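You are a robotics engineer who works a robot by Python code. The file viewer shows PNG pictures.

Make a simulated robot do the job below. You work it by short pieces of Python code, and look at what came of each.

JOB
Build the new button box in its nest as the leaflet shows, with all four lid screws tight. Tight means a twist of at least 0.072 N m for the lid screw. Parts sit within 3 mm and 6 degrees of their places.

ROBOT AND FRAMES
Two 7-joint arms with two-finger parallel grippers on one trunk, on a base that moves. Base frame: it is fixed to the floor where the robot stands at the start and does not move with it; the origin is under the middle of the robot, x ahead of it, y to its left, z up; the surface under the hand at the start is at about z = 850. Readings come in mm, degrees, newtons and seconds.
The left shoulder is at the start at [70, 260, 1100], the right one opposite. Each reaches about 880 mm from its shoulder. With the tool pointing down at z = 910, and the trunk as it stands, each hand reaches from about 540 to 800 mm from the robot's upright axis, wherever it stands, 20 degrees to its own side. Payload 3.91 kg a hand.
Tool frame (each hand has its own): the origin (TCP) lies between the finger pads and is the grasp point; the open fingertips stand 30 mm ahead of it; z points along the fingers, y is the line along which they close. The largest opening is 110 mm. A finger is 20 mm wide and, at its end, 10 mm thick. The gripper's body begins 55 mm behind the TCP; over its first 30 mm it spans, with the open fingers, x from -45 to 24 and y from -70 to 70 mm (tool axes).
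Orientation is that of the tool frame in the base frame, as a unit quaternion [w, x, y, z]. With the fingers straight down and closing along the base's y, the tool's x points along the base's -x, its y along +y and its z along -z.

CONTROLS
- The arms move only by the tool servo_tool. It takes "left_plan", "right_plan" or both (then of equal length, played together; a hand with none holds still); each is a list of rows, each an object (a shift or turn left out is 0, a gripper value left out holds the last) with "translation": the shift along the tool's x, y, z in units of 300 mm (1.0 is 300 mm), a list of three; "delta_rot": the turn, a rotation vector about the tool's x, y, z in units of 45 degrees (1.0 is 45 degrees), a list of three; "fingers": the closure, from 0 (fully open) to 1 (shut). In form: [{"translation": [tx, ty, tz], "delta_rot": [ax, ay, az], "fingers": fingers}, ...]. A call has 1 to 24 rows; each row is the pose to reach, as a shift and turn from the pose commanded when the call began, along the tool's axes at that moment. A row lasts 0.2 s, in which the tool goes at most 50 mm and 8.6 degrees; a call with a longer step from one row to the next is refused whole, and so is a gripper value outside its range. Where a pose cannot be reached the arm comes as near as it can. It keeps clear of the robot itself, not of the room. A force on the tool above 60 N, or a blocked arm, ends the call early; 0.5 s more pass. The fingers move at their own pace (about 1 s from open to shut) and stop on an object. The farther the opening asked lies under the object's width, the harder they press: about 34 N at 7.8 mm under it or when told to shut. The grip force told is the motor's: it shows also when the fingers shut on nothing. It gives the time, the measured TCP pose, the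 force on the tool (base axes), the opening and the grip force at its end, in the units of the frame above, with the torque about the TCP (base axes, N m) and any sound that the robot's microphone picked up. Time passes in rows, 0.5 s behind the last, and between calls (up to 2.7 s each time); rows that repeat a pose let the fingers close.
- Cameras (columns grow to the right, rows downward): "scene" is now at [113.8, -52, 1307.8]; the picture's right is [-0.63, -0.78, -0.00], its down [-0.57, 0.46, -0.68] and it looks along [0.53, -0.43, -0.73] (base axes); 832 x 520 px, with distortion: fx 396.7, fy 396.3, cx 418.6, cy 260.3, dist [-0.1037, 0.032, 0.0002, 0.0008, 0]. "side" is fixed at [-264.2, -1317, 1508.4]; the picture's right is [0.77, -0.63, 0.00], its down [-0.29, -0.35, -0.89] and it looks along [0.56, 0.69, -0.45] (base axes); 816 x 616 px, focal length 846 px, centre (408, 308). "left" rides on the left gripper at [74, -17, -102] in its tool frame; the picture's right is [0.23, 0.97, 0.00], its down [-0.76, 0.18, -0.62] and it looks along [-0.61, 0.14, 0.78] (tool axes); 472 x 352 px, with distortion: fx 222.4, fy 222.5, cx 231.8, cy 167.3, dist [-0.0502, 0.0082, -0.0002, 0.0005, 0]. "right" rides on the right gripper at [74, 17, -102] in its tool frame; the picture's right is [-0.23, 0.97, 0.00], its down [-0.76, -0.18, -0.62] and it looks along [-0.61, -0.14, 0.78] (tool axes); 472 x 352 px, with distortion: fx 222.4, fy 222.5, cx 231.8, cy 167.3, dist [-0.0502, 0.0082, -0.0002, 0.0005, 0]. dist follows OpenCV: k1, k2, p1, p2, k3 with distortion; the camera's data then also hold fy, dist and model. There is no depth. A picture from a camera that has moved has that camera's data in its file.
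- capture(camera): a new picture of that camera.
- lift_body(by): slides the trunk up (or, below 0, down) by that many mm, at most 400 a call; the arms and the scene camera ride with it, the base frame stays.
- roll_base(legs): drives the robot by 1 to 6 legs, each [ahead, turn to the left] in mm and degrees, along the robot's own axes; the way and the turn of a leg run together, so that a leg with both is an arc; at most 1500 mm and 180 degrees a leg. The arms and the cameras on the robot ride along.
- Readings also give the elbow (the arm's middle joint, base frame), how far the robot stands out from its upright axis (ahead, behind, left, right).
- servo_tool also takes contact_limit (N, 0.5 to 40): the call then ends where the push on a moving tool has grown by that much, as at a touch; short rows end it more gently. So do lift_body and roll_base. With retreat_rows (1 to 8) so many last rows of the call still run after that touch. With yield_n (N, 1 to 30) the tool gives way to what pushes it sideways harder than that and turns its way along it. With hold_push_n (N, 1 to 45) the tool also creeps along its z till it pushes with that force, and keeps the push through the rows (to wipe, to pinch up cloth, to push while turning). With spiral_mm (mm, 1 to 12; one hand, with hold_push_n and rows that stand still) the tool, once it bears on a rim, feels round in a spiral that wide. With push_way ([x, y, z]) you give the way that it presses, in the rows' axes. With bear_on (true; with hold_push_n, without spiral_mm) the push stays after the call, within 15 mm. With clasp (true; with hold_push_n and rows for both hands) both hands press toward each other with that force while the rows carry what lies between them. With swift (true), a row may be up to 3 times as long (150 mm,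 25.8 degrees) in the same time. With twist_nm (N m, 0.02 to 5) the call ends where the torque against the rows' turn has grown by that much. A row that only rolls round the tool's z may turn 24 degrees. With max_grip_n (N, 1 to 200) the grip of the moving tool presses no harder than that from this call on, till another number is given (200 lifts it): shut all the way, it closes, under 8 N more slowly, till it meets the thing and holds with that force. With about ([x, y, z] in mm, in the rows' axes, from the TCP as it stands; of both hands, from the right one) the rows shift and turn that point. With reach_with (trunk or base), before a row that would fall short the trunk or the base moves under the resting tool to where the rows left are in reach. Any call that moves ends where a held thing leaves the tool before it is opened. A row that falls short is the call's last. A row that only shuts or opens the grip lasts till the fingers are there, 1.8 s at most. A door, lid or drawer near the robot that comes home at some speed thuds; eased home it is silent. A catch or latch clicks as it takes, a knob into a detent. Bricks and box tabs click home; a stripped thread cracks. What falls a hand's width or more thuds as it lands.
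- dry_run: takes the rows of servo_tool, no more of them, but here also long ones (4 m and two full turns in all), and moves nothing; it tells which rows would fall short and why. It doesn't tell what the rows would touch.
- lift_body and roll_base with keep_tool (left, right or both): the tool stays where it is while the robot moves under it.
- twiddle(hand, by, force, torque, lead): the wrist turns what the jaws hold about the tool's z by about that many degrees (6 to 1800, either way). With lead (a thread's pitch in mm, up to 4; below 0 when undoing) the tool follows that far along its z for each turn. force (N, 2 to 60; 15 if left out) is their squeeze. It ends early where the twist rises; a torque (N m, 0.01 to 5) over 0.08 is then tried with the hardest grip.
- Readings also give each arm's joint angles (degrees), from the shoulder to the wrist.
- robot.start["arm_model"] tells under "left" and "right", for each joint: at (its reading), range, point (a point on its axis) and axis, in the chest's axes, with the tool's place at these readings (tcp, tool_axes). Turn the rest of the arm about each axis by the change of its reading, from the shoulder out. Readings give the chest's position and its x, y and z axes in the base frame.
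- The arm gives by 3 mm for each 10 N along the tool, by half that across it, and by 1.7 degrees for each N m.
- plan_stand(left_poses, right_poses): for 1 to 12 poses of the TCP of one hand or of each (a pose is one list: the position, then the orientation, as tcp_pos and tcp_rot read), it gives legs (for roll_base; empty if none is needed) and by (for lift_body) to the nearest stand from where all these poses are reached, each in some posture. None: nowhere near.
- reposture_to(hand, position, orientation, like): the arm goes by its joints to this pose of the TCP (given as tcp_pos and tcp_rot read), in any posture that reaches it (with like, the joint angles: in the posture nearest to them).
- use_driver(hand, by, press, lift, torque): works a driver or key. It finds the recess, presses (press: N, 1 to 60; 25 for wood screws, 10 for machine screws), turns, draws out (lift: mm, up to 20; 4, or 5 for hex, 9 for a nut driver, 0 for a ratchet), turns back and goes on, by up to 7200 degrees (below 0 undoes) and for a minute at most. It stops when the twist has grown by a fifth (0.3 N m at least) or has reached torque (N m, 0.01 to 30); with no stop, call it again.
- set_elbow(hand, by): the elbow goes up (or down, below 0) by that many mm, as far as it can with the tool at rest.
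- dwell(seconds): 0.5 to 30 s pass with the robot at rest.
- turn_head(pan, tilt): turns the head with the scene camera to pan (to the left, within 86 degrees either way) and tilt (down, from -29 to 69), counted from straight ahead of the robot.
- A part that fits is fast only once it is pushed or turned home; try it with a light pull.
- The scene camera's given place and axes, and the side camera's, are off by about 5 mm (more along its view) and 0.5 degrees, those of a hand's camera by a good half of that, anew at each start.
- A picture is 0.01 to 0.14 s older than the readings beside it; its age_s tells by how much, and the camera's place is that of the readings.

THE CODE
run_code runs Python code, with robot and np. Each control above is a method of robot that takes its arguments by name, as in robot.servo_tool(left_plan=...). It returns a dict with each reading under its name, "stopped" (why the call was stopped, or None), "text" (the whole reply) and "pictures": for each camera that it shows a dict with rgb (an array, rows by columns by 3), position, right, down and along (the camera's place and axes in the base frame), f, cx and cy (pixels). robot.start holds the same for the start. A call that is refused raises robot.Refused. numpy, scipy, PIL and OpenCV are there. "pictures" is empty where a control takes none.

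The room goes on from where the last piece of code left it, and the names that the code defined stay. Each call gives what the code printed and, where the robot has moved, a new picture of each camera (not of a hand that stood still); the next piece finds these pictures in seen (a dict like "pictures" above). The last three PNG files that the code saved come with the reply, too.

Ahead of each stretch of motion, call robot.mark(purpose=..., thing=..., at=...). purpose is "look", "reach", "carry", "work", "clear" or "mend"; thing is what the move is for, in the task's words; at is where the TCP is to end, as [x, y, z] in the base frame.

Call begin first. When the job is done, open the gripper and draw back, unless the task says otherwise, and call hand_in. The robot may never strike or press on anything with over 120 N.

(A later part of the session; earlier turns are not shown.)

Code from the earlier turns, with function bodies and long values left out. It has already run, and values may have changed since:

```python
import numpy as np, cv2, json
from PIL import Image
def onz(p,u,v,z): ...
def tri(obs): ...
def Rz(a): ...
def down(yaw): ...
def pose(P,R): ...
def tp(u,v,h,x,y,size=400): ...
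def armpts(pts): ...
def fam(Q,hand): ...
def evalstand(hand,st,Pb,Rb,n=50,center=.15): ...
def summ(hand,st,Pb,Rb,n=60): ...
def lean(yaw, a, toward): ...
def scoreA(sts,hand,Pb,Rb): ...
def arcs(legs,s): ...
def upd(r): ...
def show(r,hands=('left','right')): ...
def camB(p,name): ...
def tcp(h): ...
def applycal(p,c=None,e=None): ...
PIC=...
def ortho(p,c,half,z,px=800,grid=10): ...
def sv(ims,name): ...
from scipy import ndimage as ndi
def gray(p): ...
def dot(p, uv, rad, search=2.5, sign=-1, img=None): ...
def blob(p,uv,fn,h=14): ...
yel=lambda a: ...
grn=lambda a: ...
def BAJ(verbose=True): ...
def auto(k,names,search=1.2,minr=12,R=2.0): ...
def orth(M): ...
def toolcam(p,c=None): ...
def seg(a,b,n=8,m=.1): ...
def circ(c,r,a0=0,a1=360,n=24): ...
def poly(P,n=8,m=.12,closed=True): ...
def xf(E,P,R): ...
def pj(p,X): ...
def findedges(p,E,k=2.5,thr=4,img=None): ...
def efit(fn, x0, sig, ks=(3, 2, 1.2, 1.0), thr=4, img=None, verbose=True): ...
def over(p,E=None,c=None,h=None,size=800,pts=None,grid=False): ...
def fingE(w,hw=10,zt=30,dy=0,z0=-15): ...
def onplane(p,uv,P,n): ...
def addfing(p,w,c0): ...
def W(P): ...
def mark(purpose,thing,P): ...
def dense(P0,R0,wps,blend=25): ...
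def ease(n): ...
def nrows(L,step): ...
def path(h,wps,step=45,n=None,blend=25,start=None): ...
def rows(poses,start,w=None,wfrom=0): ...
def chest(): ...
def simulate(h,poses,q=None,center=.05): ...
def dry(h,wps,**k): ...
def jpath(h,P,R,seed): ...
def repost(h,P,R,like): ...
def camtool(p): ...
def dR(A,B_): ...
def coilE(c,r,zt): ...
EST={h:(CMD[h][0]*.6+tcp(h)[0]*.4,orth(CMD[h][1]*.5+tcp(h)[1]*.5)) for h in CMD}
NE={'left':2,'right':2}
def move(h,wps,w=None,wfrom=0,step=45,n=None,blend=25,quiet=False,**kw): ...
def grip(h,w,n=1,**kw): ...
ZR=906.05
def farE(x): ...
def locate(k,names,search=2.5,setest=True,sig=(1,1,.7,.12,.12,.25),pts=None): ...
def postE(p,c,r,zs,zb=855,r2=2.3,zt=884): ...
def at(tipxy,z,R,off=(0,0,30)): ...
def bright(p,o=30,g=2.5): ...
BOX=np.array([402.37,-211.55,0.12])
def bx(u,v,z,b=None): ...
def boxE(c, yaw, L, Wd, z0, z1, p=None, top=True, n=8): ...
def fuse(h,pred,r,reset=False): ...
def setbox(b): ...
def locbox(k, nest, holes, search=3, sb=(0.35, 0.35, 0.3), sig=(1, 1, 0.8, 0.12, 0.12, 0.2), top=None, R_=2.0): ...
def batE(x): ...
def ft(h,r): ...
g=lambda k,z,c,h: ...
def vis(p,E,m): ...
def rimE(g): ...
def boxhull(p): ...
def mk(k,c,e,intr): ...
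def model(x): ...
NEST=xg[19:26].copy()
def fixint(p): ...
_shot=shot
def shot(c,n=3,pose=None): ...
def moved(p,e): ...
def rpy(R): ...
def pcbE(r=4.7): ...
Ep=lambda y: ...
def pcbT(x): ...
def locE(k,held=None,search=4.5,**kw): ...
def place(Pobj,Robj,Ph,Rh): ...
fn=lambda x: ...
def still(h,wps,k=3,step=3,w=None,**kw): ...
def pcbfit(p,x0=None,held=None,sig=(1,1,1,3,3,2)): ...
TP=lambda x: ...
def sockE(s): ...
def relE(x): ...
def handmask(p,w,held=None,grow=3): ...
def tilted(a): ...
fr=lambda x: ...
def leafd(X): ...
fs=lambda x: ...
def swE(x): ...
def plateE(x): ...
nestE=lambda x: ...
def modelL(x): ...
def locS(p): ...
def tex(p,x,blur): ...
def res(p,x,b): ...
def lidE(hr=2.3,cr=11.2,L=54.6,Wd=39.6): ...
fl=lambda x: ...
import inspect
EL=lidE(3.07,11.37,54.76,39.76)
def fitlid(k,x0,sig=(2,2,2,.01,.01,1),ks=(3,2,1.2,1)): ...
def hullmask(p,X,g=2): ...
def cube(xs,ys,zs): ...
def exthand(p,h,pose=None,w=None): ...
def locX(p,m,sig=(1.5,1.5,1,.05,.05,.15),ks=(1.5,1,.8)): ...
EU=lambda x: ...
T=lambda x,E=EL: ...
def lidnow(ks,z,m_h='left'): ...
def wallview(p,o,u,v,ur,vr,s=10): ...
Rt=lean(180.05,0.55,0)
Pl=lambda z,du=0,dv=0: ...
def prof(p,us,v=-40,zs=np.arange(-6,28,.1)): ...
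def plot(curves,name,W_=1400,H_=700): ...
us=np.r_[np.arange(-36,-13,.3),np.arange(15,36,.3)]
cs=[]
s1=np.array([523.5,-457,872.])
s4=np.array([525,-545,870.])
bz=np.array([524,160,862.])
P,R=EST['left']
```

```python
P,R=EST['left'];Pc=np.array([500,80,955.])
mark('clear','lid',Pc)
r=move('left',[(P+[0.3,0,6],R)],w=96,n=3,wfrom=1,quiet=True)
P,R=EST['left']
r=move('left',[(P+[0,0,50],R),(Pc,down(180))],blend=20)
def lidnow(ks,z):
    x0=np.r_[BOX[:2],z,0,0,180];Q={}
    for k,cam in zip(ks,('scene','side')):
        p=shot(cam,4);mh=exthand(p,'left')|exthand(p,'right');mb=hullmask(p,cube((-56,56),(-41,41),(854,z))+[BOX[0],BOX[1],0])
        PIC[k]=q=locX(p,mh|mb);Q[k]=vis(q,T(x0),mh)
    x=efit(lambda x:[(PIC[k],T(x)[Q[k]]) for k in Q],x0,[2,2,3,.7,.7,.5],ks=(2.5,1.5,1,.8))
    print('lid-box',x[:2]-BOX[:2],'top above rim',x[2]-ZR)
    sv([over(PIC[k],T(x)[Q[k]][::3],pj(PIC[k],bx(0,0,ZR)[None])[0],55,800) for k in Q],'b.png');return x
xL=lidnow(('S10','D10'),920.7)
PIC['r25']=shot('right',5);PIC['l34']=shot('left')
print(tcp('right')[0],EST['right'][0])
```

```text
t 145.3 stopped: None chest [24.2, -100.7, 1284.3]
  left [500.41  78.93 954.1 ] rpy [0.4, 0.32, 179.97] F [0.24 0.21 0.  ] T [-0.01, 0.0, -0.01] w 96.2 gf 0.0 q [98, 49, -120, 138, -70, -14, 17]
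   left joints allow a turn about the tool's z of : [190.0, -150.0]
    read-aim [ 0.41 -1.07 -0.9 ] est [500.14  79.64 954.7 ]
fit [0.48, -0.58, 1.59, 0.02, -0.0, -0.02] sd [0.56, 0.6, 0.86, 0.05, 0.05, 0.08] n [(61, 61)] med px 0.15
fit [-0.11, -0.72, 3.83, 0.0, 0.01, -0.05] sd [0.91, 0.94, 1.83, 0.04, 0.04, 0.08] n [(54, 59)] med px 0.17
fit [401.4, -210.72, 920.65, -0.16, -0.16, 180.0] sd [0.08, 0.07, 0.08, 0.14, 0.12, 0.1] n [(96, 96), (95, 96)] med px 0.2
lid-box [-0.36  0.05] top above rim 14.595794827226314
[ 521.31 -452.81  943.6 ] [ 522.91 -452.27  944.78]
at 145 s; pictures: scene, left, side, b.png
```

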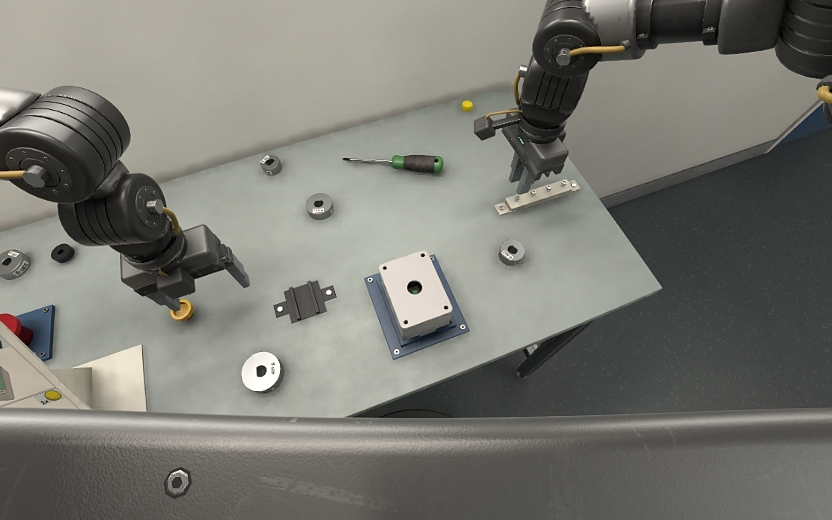

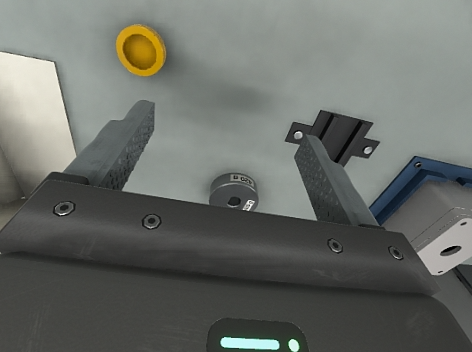

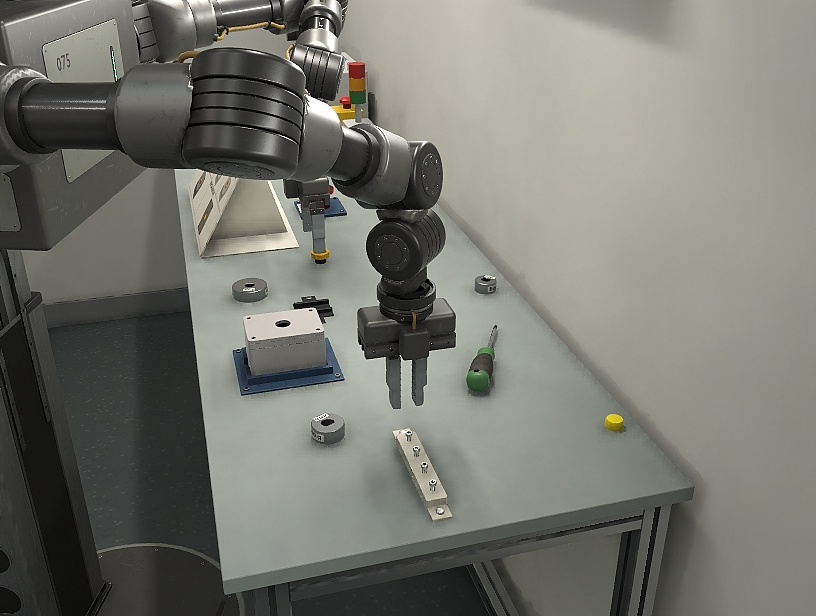

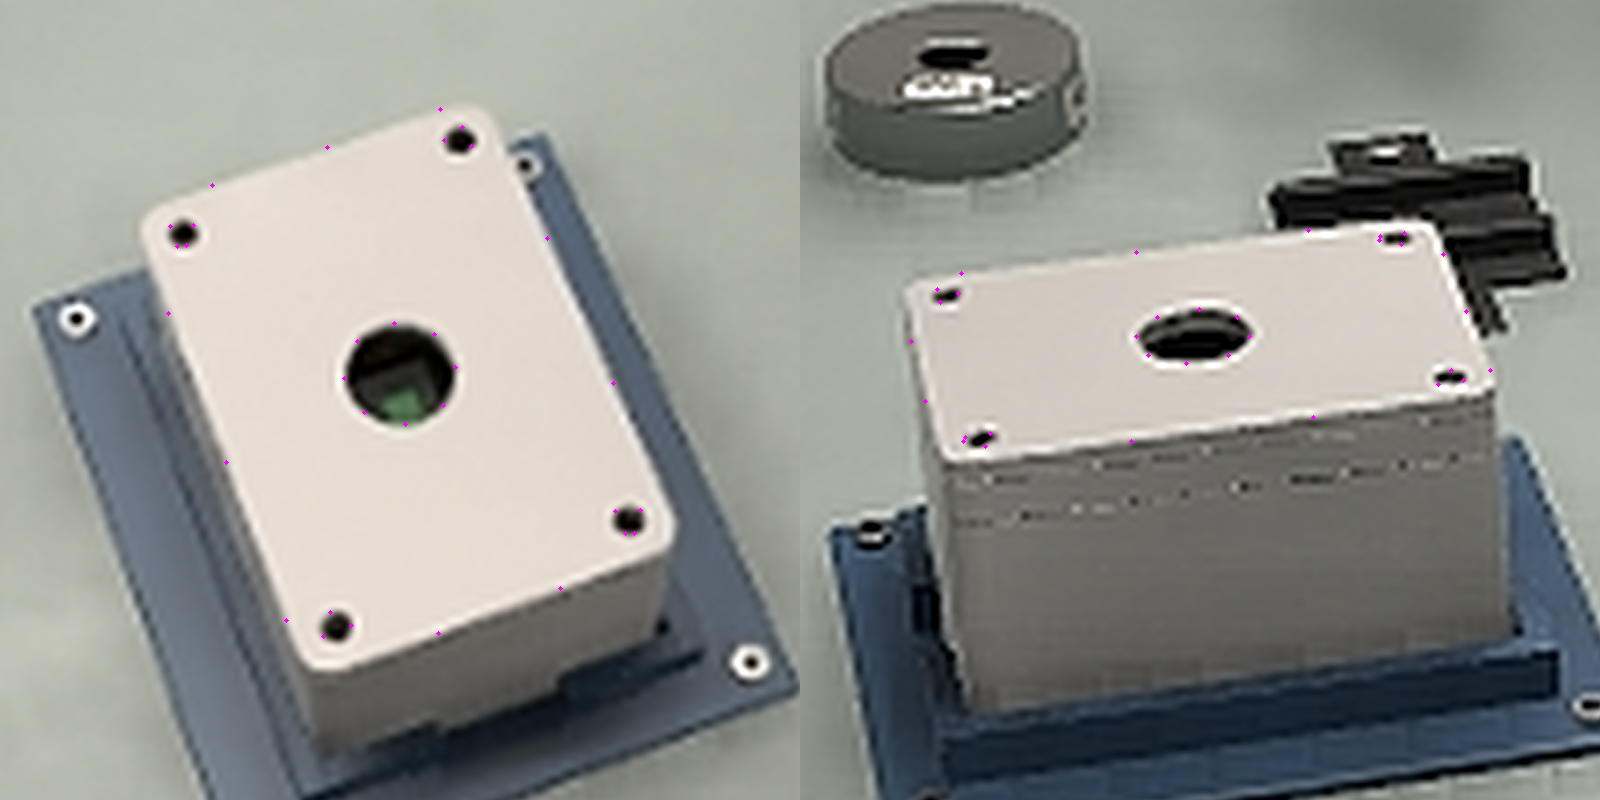

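```python
LID=np.array([401.4,-210.72,0.0]);ZL=920.5
SC=np.array([[523.5,-457,874],[524,-492,874],[524.5,-526,874],[525,-560,874.]])
items=[]
for k,h_ in(('r15',16),('r16',16),('D10',9),('S10',8)):
    for s in SC:
        u,v=pj(PIC[k],(s-[0,0,3])[None])[0];items.append(over(PIC[k],None,np.array([u,v]),h_,380,grid=True))
im=np.vstack([np.hstack(items[i*4:i*4+4]) for i in range(4)]);sv([im],'a.png')
sv([cv2.resize(np.asarray(PIC[k]['rgb']),None,fx=1.7,fy=1.7,interpolation=cv2.INTER_LANCZOS4) for k in('r15','r16')],'c.png')
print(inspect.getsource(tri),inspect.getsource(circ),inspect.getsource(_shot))
```

```text
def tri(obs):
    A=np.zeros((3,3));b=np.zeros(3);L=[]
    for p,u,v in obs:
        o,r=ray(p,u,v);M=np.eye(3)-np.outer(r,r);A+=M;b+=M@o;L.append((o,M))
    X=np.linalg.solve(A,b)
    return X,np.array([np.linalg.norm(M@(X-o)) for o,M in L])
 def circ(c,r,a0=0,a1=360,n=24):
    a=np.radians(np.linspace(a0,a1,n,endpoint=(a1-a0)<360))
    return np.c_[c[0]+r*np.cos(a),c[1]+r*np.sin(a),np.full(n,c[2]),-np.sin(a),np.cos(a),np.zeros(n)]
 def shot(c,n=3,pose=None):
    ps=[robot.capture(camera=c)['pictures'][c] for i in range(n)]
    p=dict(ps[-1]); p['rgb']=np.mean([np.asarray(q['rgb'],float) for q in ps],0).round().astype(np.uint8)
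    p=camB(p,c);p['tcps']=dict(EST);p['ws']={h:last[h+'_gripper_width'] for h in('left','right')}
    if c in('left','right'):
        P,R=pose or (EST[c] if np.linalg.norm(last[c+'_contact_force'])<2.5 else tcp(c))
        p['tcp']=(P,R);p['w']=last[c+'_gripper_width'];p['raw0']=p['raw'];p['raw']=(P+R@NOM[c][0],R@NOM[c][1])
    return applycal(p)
at 145 s; pictures: a.png, c.png
```

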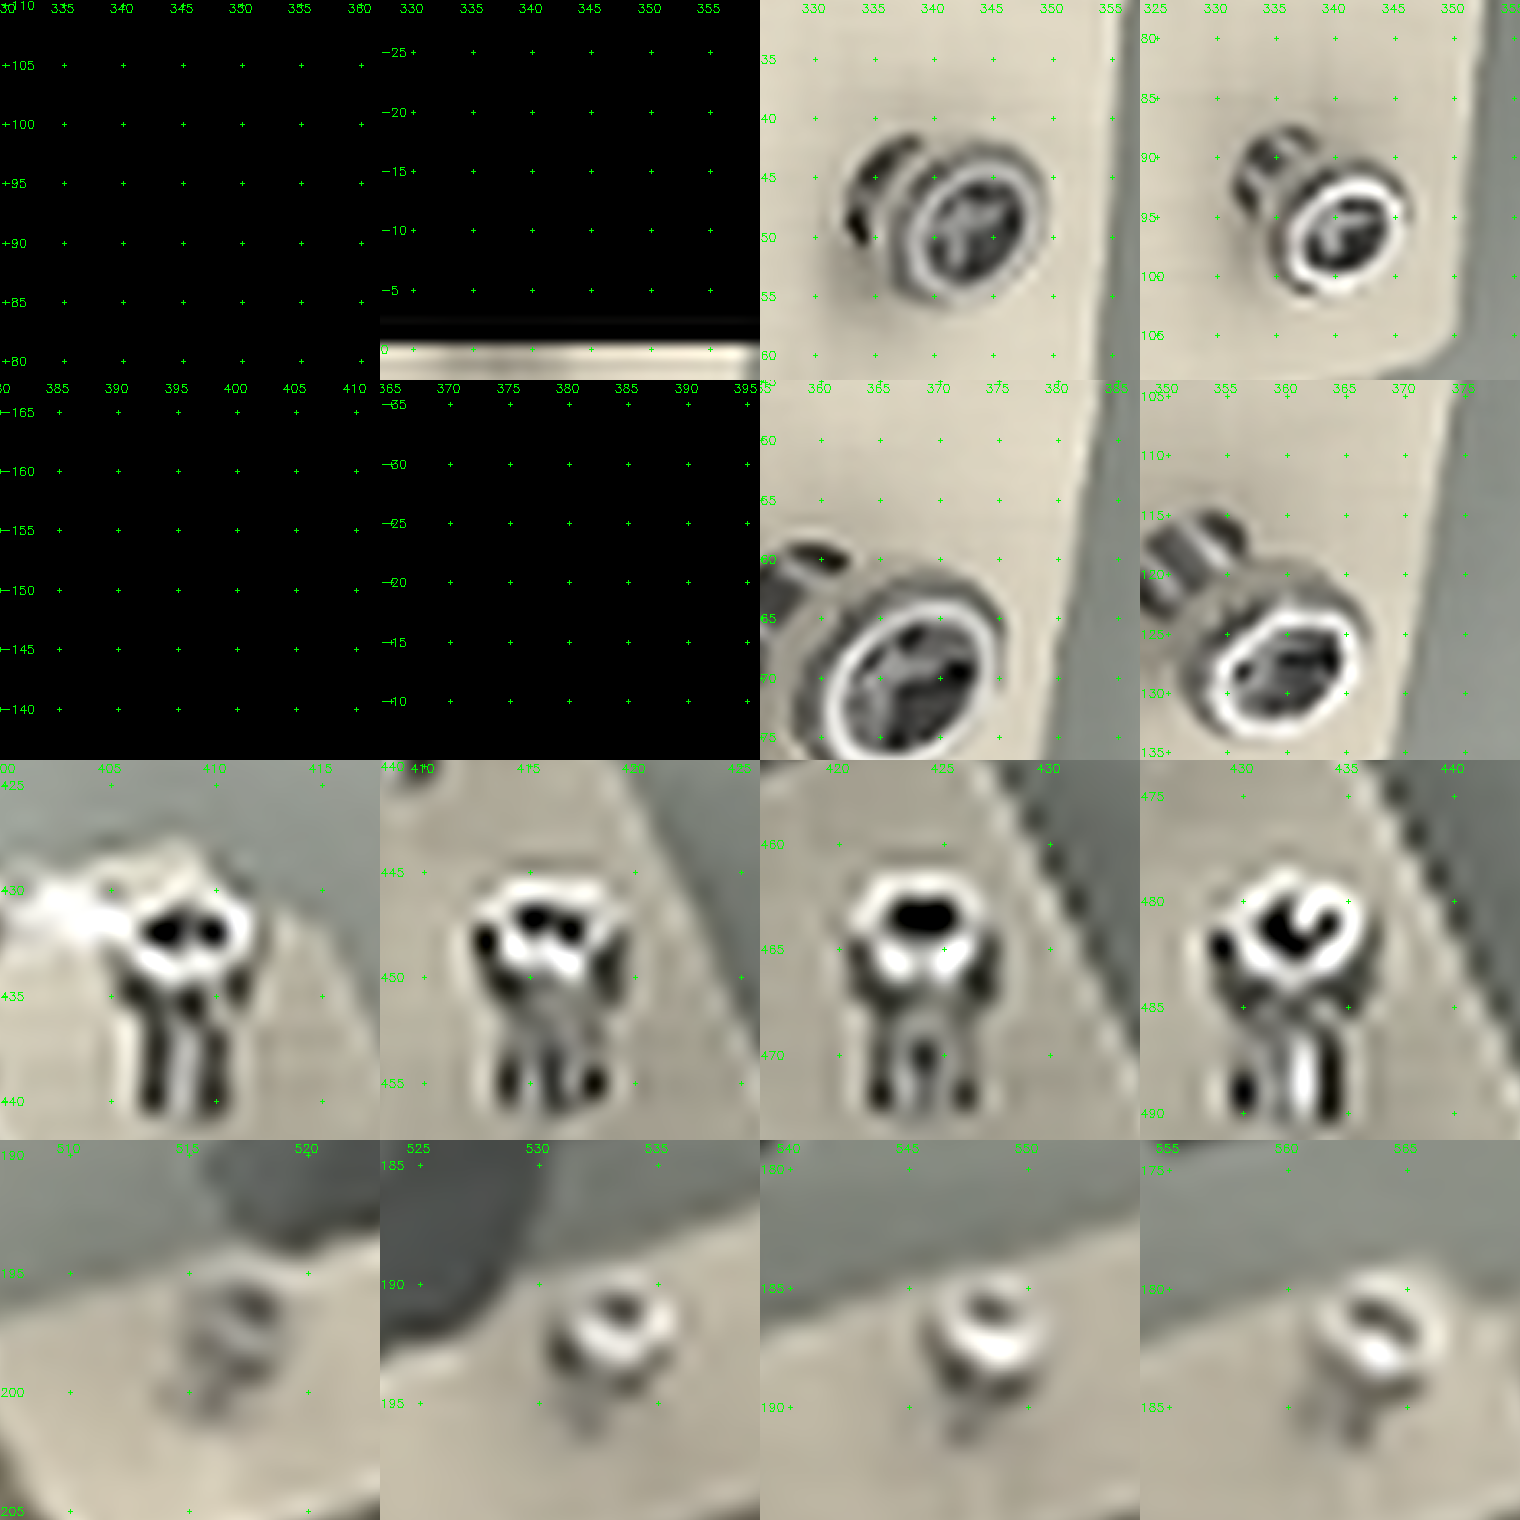

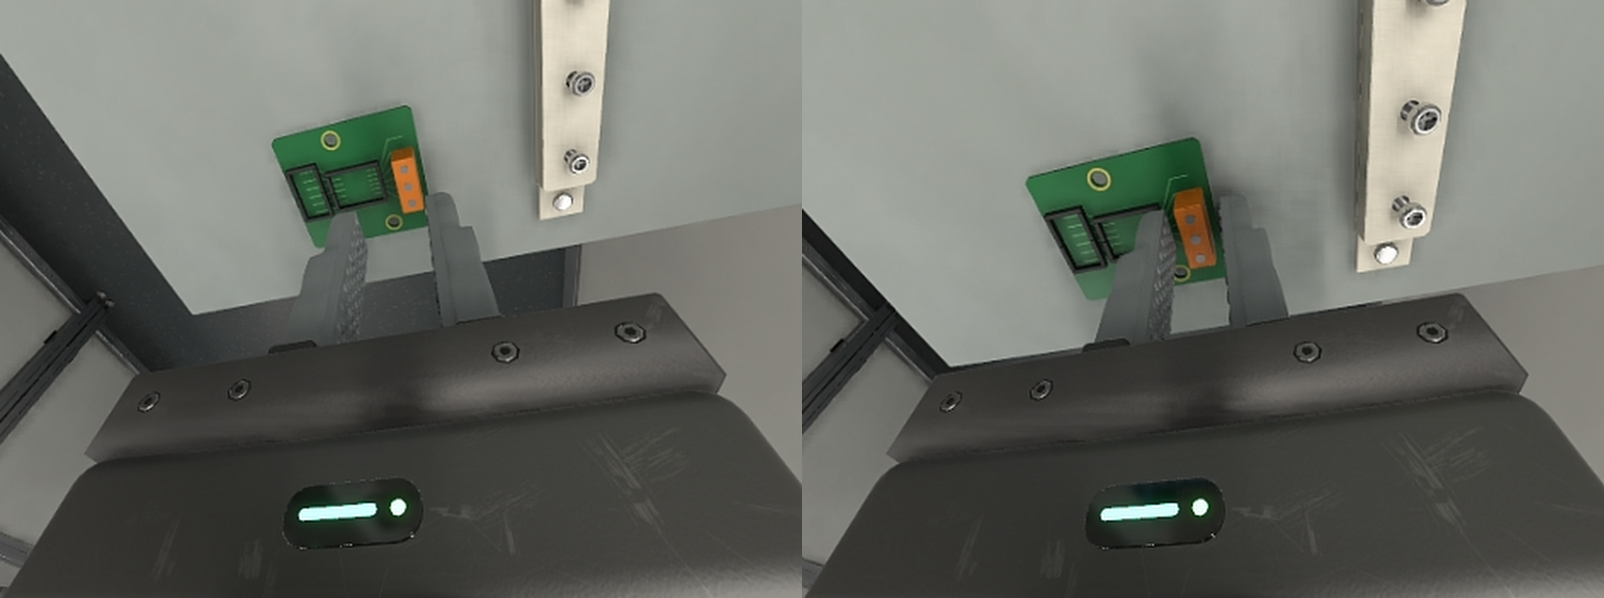

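```python
O=[[('r24',236.2,117.8),('D10',408.6,432.0),('S10',517.2,196.9)],
   [('D10',415.9,447.6),('S10',533.2,191.6)],
   [('r15',343.3,49.4),('r16',367.4,70.7),('D10',424.0,463.6),('S10',548.4,186.5)],
   [('r15',341.0,96.6),('r16',360.2,128.4),('D10',432.7,481.1),('S10',563.9,181.7)]]
for o in O: print(tri([(PIC[k],u,v) for k,u,v in o]))
print(tri([(PIC[k],u,v) for k,u,v in O[2][:2]]),tri([(PIC[k],u,v) for k,u,v in O[3][:2]]))
X3=tri([(PIC[k],u,v) for k,u,v in O[2]])[0]
p=PIC['r16'];X=onz(p,367.4,70.7,X3[2]);X4=onz(p,360.2,128.4,X3[2])
def scrE(X,rh=4.6,hh=4,rs=2.5,ex=12): return np.vstack([circ(X,3.7,n=16),circ(X-[0,0,1],rh,n=20),circ(X-[0,0,hh],rh,n=20),circ(X-[0,0,ex],rs,n=16)])
sv([over(p,scrE(X),size=500,h=18),over(p,scrE(X4),size=500,h=18),over(PIC['D10'],scrE(onz(PIC['D10'],424.0,463.6,X3[2])),size=500,h=9)],'a.png')
```

```text
(array([ 522.78, -460.83,  874.19]), array([1.95, 0.86, 1.62]))
(array([ 521.9 , -493.86,  874.18]), array([0.34, 0.34]))
(array([ 522.57, -527.95,  874.68]), array([1.9 , 1.77, 0.33, 1.02]))
(array([ 522.68, -562.12,  874.74]), array([2.12, 1.49, 0.14, 1.18]))
(array([ 525.19, -529.99,  869.92]), array([1.71, 1.71])) (array([ 522.94, -562.06,  875.54]), array([1.73, 1.73]))
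at 145 s; pictures: a.png
```

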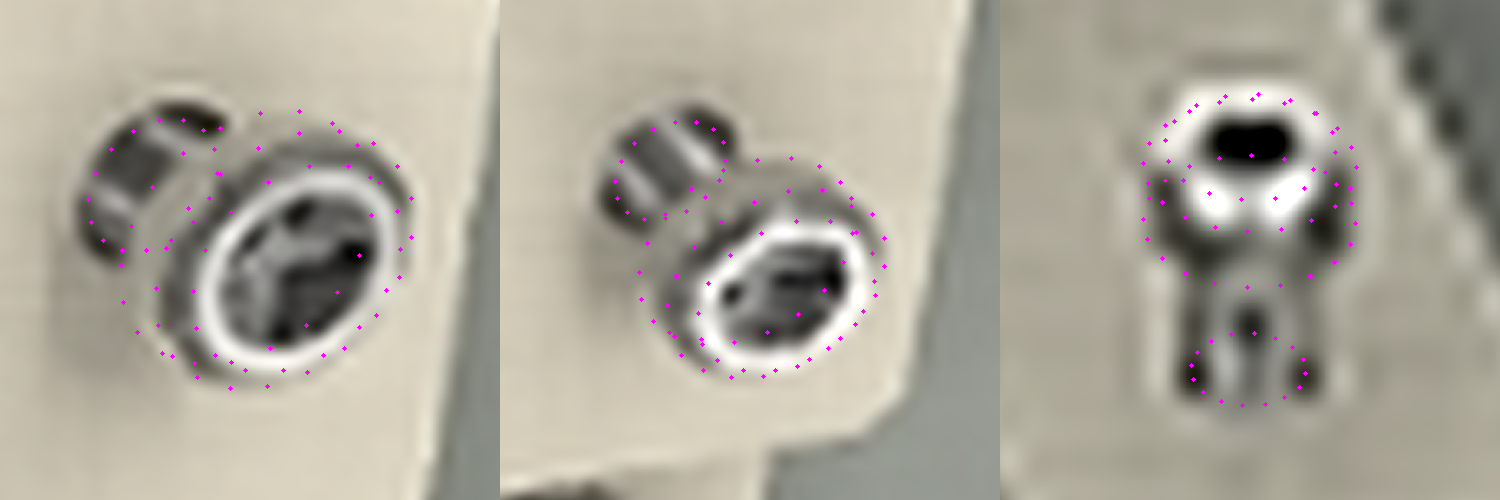

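```python
def headc(p,X0,r=4.65,dz=1.0,ks=(2,1.2,1),a=None,verbose=True):
    # fit the head's outline (side away from the camera) and top ring
    o=p['position'];a=np.degrees(np.arctan2(X0[1]-o[1],X0[0]-o[0]))
    f=lambda x:circ([x[0],x[1],X0[2]-dz],x[2],a-95,a+95,18)
    x=efit(lambda x:[(p,f(x))],[X0[0],X0[1],r],[2,2,.15],ks=ks,verbose=verbose);return np.array([x[0],x[1],X0[2]]),f(x)
ZS=874.4
p=PIC['r25'];X,E=headc(p,onz(p,236.2,117.8,ZS));print(X)
Rg=down(270);Pg=at(X[:2],ZS-4.2,Rg)
mark('reach','lid screw',Pg)
r=move('right',[(Pg+[0,0,18],Rg),(Pg,Rg)],step=16,blend=8)
PIC['r26']=p2=shot('right',5);PIC['D11']=shot('side')
X2,E2=headc(p2,X,ks=(3,2,1.2,1));P,R=p2['tcp'];print('head in tool',R.T@(X2-P))
sv([over(p,E,size=500,h=14),over(p2,np.vstack([E2,xf(fingE(p2['w']),P,R)]),pj(p2,X2[None])[0],size=500,h=32),over(PIC['D11'],None,np.array([408,428]),20,500)],'b.png')
```

```text
fit [523.66, -461.86, 4.41] sd [0.09, 0.18, 0.11] n [(18, 18)] med px 0.05
[ 523.66 -461.86  874.4 ]
t 146.4 stopped: None chest [24.4, -100.6, 1284.3]
  right [ 522.99 -460.47  900.2 ] rpy [-0.16, -0.03, -90.43] F [ 0.17 -0.91  0.  ] T [0.01, 0.02, 0.04] w 18.1 gf 0.2 q [93, 17, -124, 83, -58, 7, -134]
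   right joints allow a turn about the tool's z of : [320.0, -50.0]
    read-aim [-0.67  1.39  0.  ] est [ 523.53 -461.58  900.2 ]
fit [523.43, -462.63, 4.58] sd [0.08, 0.16, 0.08] n [(18, 18)] med px 0.1
head in tool [-1.05 -0.08 25.8 ]
at 146 s; pictures: scene, right, side, b.png
```

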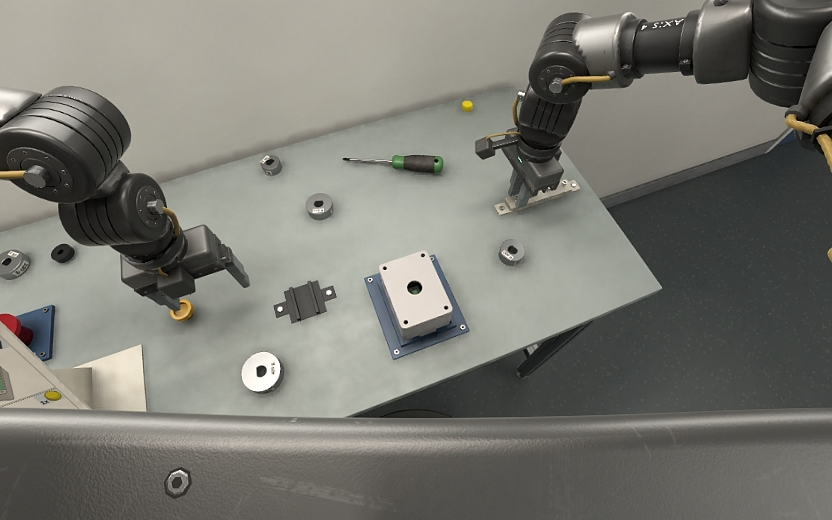

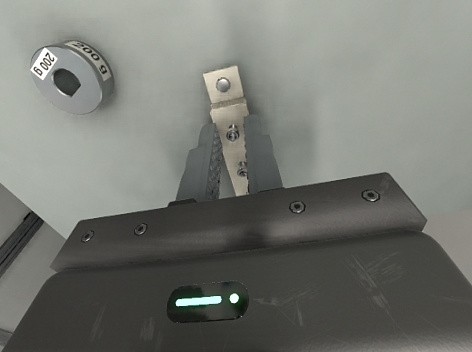

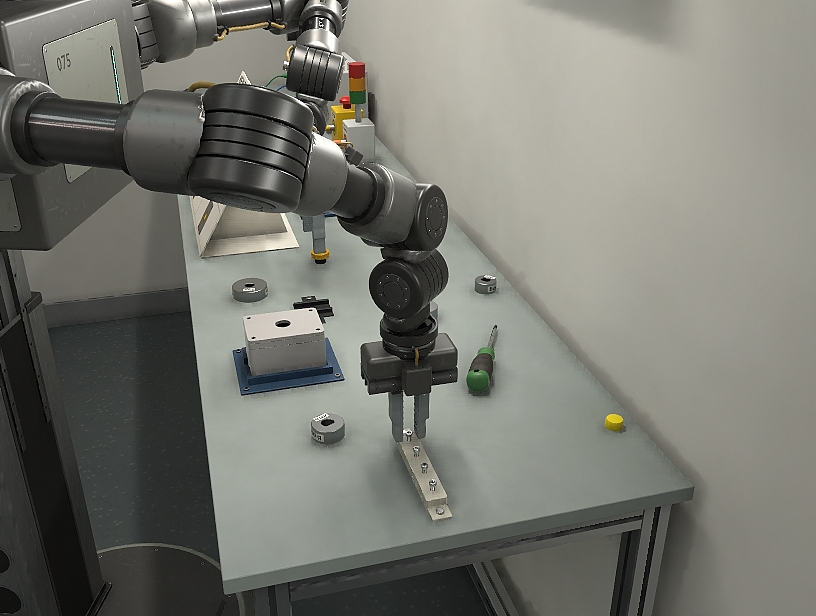

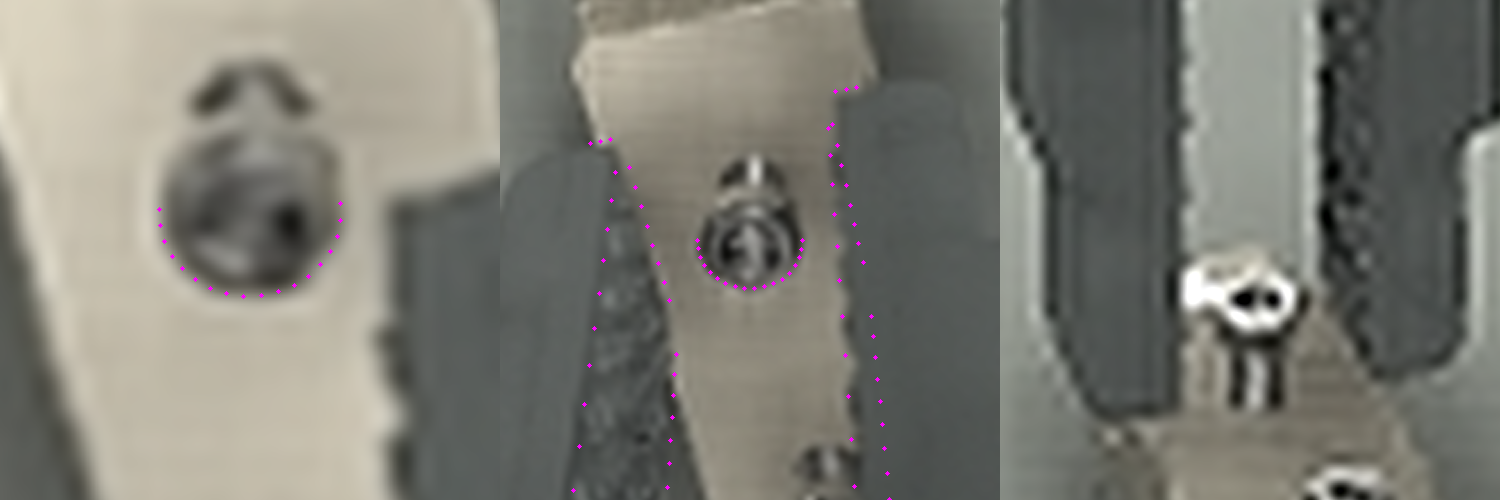

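```python
r=grip('right',0,max_grip_n=15)
PIC['r27']=shot('right',4)
P,R=EST['right'];lx=lambda u,v,z:bx(u,v,z,LID)
HOLES={'nr':(-46.32,-31.21),'fl':(46.32,31.21),'nl':(-46.32,31.21),'fr':(46.32,-31.21)}
mark('carry','lid screw',lx(*HOLES['fr'],ZL+36))
r=move('right',[(P+[0,0,24],R)],step=5,contact_limit=6)
PIC['r28']=shot('right',5);PIC['D12']=shot('side',4);PIC['S12']=shot('scene',4)
sv([over(PIC['r27'],None,np.array([233,130]),22,400,grid=True),over(PIC['r28'],None,np.array([233,130]),22,400,grid=True),over(PIC['D12'],None,np.array([408,425]),20,400,grid=True),over(PIC['S12'],None,np.array([520,192]),20,400,grid=True)],'b.png')
```

```text
t 147.4 stopped: None chest [24.3, -100.4, 1284.3]
  right [ 523.25 -460.57  900.5 ] rpy [-0.16, -0.03, -90.27] F [-0.53  0.97  1.6 ] T [-0.02, 0.02, -0.03] w 8.1 gf 15.2 q [93, 17, -124, 83, -58, 7, -134]
   left_mean force : [-0.07, 0.12, 0.26]
   right_mean force : [0.17, 0.15, 0.13]
   right joints allow a turn about the tool's z of : [320.0, -50.0]
t 149.0 stopped: None chest [24.4, -100.6, 1284.3]
  right [ 523.8  -460.33  923.3 ] rpy [-0.16, -0.03, -90.27] F [-1.06  0.19 -0.2 ] T [-0.03, 0.02, 0.0] w 8.1 gf 14.6 q [95, 18, -123, 85, -60, 8, -133]
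   right joints allow a turn about the tool's z of : [310.0, -50.0]
    read-aim [ 0.28  1.24 -0.9 ] est [ 523.58 -461.33  924.02]
at 149 s; pictures: scene, right, side, b.png
```

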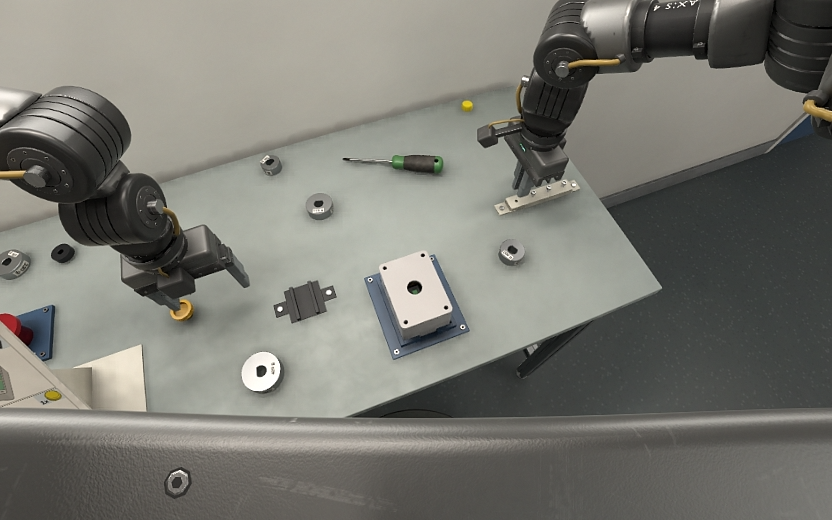

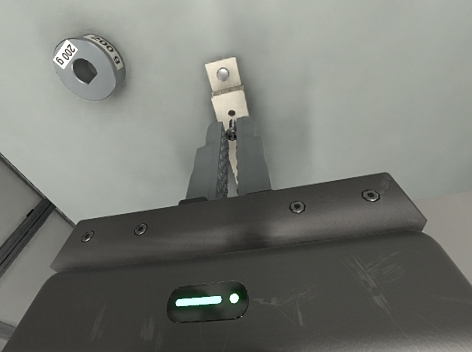

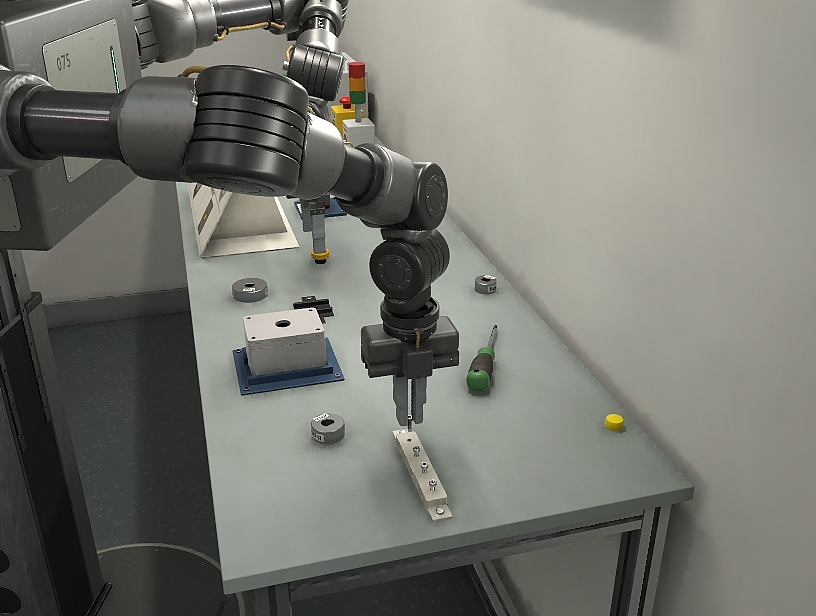

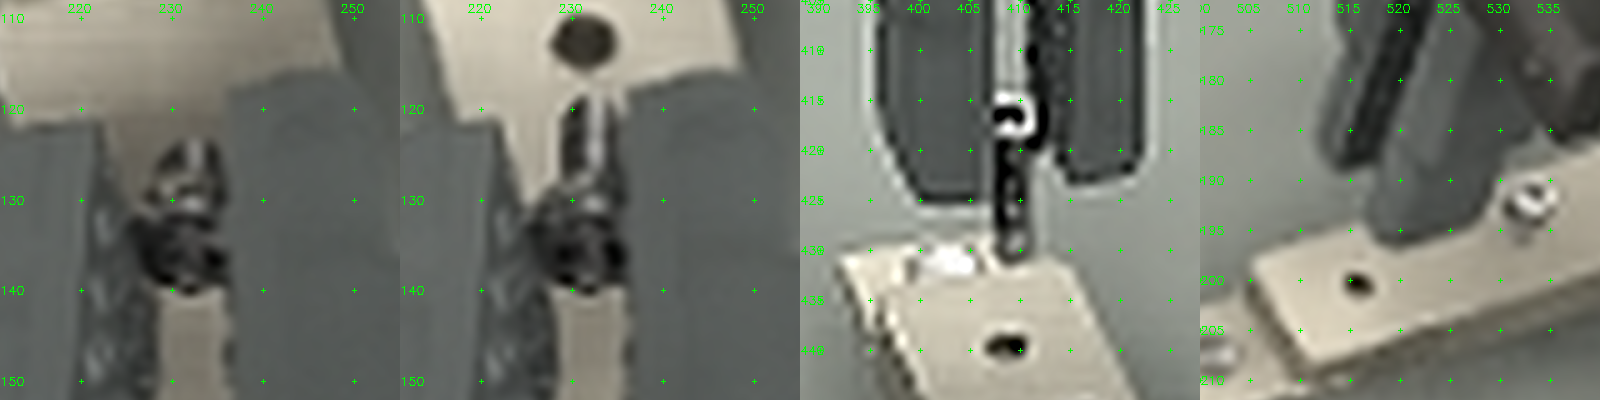

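```python
def tipintool(p,zt=44.3,x0=(0,0),ks=(2.5,1.5,1)):
    tc=toolcam(p);a=np.degrees(np.arctan2(17,74))
    f=lambda x:np.vstack([circ([x[0],x[1],zt],2.45,a-75,a+75,8),seg([x[0]+2.45*np.sin(np.radians(a)),x[1]-2.45*np.cos(np.radians(a)),zt-7],[x[0]+2.45*np.sin(np.radians(a)),x[1]-2.45*np.cos(np.radians(a)),zt],5)])
    x=efit(lambda x:[(tc,f(x))],x0,[2,1],ks=ks);return np.r_[x,zt],f(x),tc
tip,E,tc=tipintool(PIC['r28']);print(tip);ims=[over(tc,E,np.array([231,125]),14,500)]
def locL(k,held=((-5,5),(-5,5),(20,45)),sb=(.25,.25,.2),sig=(1.5,1.5,1.5,.12,.12,.3),ks=(4,2.5,1.5,1),E1=None,extra=None):
    global LID
    p=PIC[k];m=handmask(p,p['w'],held)
    for X in DONE: m|=hullmask(p,cube((-5,5),(-5,5),(0,6))+lx(*HOLES[X],ZL),1)
    if extra is not None: m|=extra(p)
    E1=EL if E1 is None else E1;E2=nestE(NEST)
    mb=hullmask(p,cube((-56,56),(-41,41),(854,ZL))+[LID[0],LID[1],0])
    E1=E1[vis(p,xf(E1,lx(0,0,ZL),Rz(LID[2])),m)];E2=E2[vis(p,E2,m|mb)]
    fn=lambda x:[(moved(p,x),np.vstack([xf(E1,bx(0,0,ZL,LID+x[6:]),Rz(LID[2]+x[8])),E2]))]
    x=efit(fn,np.zeros(9),np.r_[sig,sb],ks=ks);q,E=fn(x)[0];q['E']=E;PIC[k]=q;LID=LID+x[6:];h=p['name'];EST[h]=q['tcp'];NE[h]=5
    print('   tcp',q['tcp'][0],'rpy',rpy(q['tcp'][1]),'LID',LID);return q
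DONE=[]
P,R=EST['right'];Rt=down(270);Pt=lx(*HOLES['fr'],ZL+4.5)-Rt@tip
wps=[(P+[-10,25,55],None),(Pt+[8,-25,20],Rt),(Pt,Rt)]
r=move('right',wps,blend=30)
PIC['r29']=shot('right',4);q=locL('r29');tip2,E,tc=tipintool(q)
P,R=EST['right'];print('tip-hole',P+R@tip2-lx(*HOLES['fr'],ZL))
PIC['D13']=shot('side',4)
ims+=[over(tc,E,np.array([231,125]),14,500),over(PIC['D13'],None,pj(PIC['D13'],lx(*HOLES['fr'],ZL+8)[None])[0],14,500,grid=True)]
sv(ims,'b.png');sv([over(q,q['E'])],'c.png')
```

```text
fit [0.18, -0.01] sd [0.14, 0.09] n [(13, 13)] med px 0.07
[ 0.18 -0.01 44.3 ]
t 151.0 stopped: None chest [24.1, -98.0, 1286.7]
  right [ 446.07 -240.42  969.6 ] rpy [-0.06, -0.1, -90.27] F [-0.53  0.21  0.6 ] T [0.0, 0.01, -0.01] w 8.1 gf 13.9 q [98, -1, -111, 107, -67, 1, -94]
   right joints allow a turn about the tool's z of : [270.0, -80.0]
    read-aim [-1.66  1.69  0.3 ] est [ 447.39 -241.77  969.36]
fit [-0.01, 2.56, 0.49, -0.03, 0.33, 0.08, -0.3, -0.29, 0.34] sd [0.33, 0.28, 0.28, 0.1, 0.16, 0.1, 0.24, 0.18, 0.11] n [(113, 116)] med px 0.19
   tcp [ 447.39 -239.21  969.85] rpy [ -0.34  -0.04 -89.97] LID [ 401.1  -211.01    0.34]
fit [0.15, -0.11] sd [0.15, 0.1] n [(12, 13)] med px 0.08
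tip-hole [-0.59  2.85  5.05]
at 151 s; pictures: scene, right, side, b.png, c.png
```

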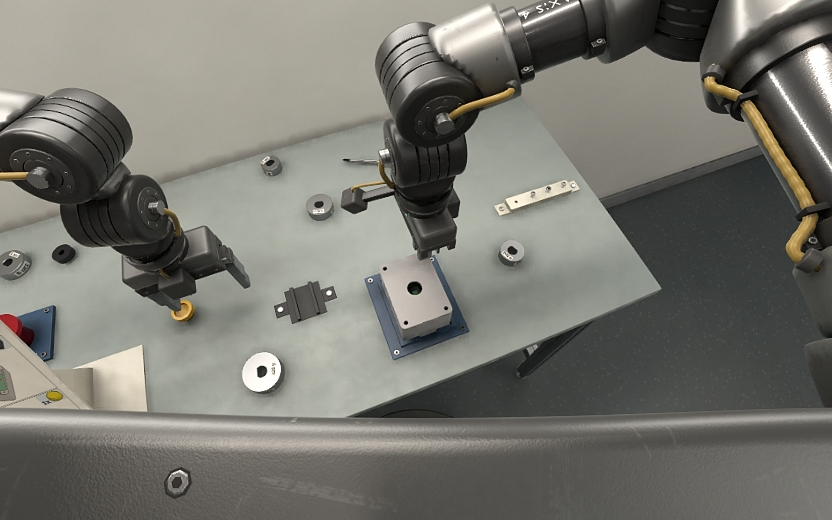

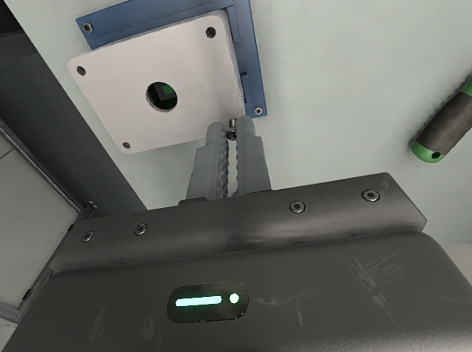

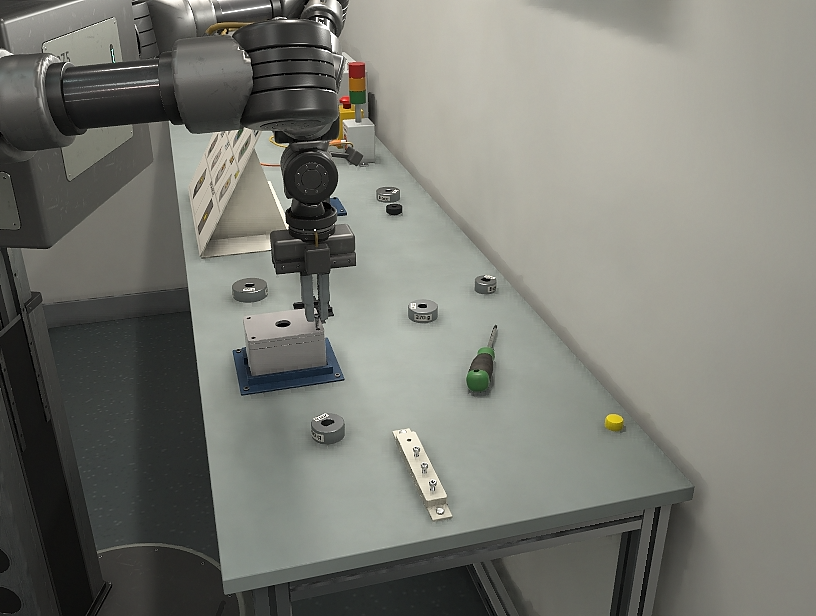

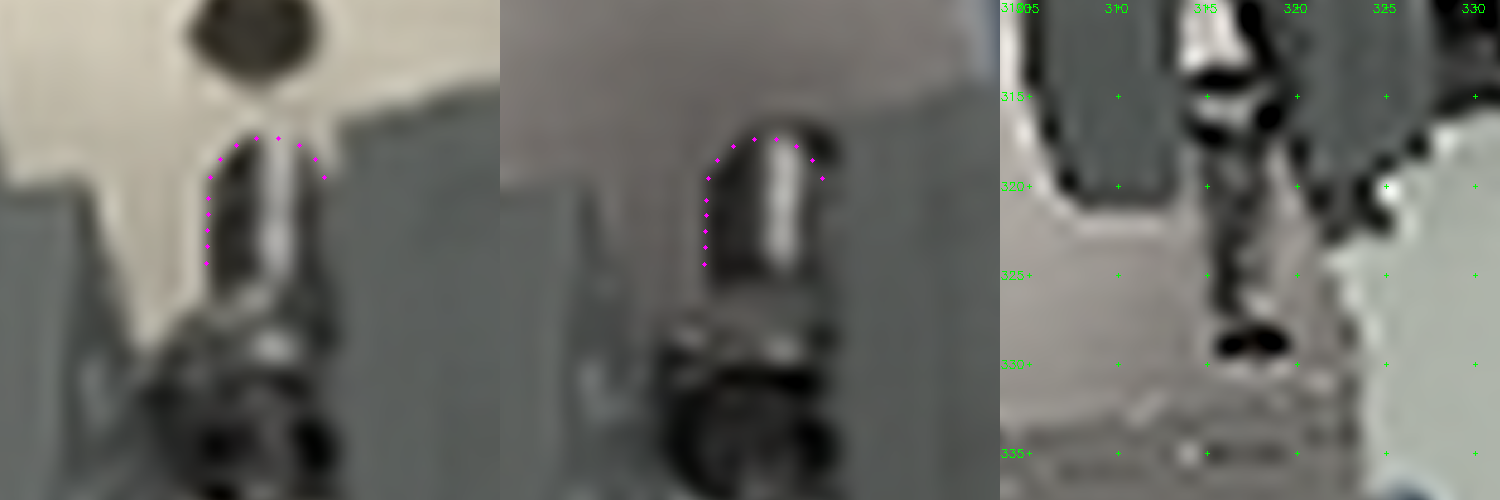

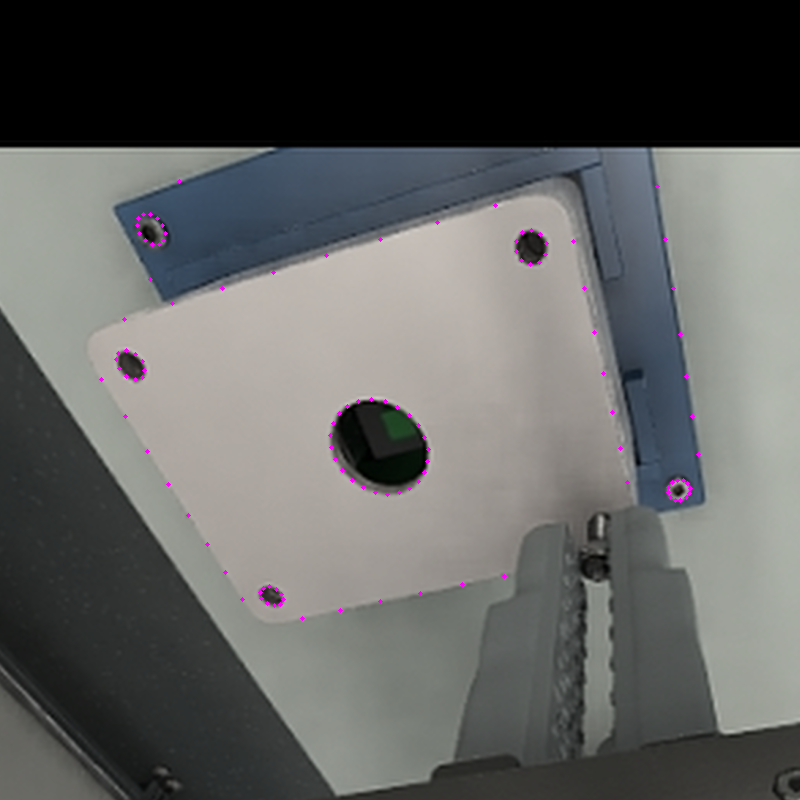

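```python
hk='fr';tip=(tip+tip2)/2
def chk(k,d):
    global tip
    PIC[k]=shot('right',4,EST['right']);q=locL(k);P,R=EST['right'];e=P+R@tip-lx(*HOLES[hk],ZL);print('tip-hole',e)
    PIC[d]=shot('side',4);pd=dict(PIC['D10']);pd['rgb']=PIC[d]['rgb'];PIC[d]=pd
    Es=np.vstack([xf(circ(tip,2.45,n=12),P,R),circ(lx(*HOLES[hk],ZL),3.07,n=12)])
    Ed=np.vstack([Es,xf(circ(tip-[0,0,20],3.7,n=10),P,R)]+[xf(seg([-10,s*(q['w']/2),30],[-10,s*(q['w']/2+7),30],4),P,R) for s in(1,-1)])
    c=pj(pd,lx(*HOLES[hk],ZL+8)[None])[0]
    sv([over(q,None,np.array([231,125]),14,400),over(q,Es,np.array([231,125]),14,400),over(pd,None,c,12,400),over(pd,Ed,c,12,400)],'b.png');return e
r=move('right',[(lx(*HOLES[hk],ZL+1.8)-Rt@tip,Rt)],n=3)
e=chk('r30','D14')
```

```text
t 151.9 stopped: None chest [24.0, -97.8, 1286.7]
  right [ 447.85 -245.53  966.3 ] rpy [0.23, -0.28, -90.43] F [0.34 0.47 0.7 ] T [-0.02, -0.01, -0.02] w 8.1 gf 14.3 q [97, -1, -112, 107, -67, 0, -94]
   right joints allow a turn about the tool's z of : [270.0, -80.0]
    read-aim [ 0.19 -3.42 -0.3 ] est [ 447.7  -242.8   966.54]
fit [-0.26, -0.68, -0.11, -0.02, -0.06, 0.02, 0.08, -0.79, -1.05] sd [0.2, 0.27, 0.2, 0.1, 0.1, 0.08, 0.16, 0.18, 0.1] n [(112, 116)] med px 0.22
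   tcp [ 447.44 -243.48  966.43] rpy [  0.11  -0.07 -90.07] LID [ 401.18 -211.81   -0.71]
tip-hole [0.35 0.22 1.63]
at 152 s; pictures: scene, right, side, b.png
```

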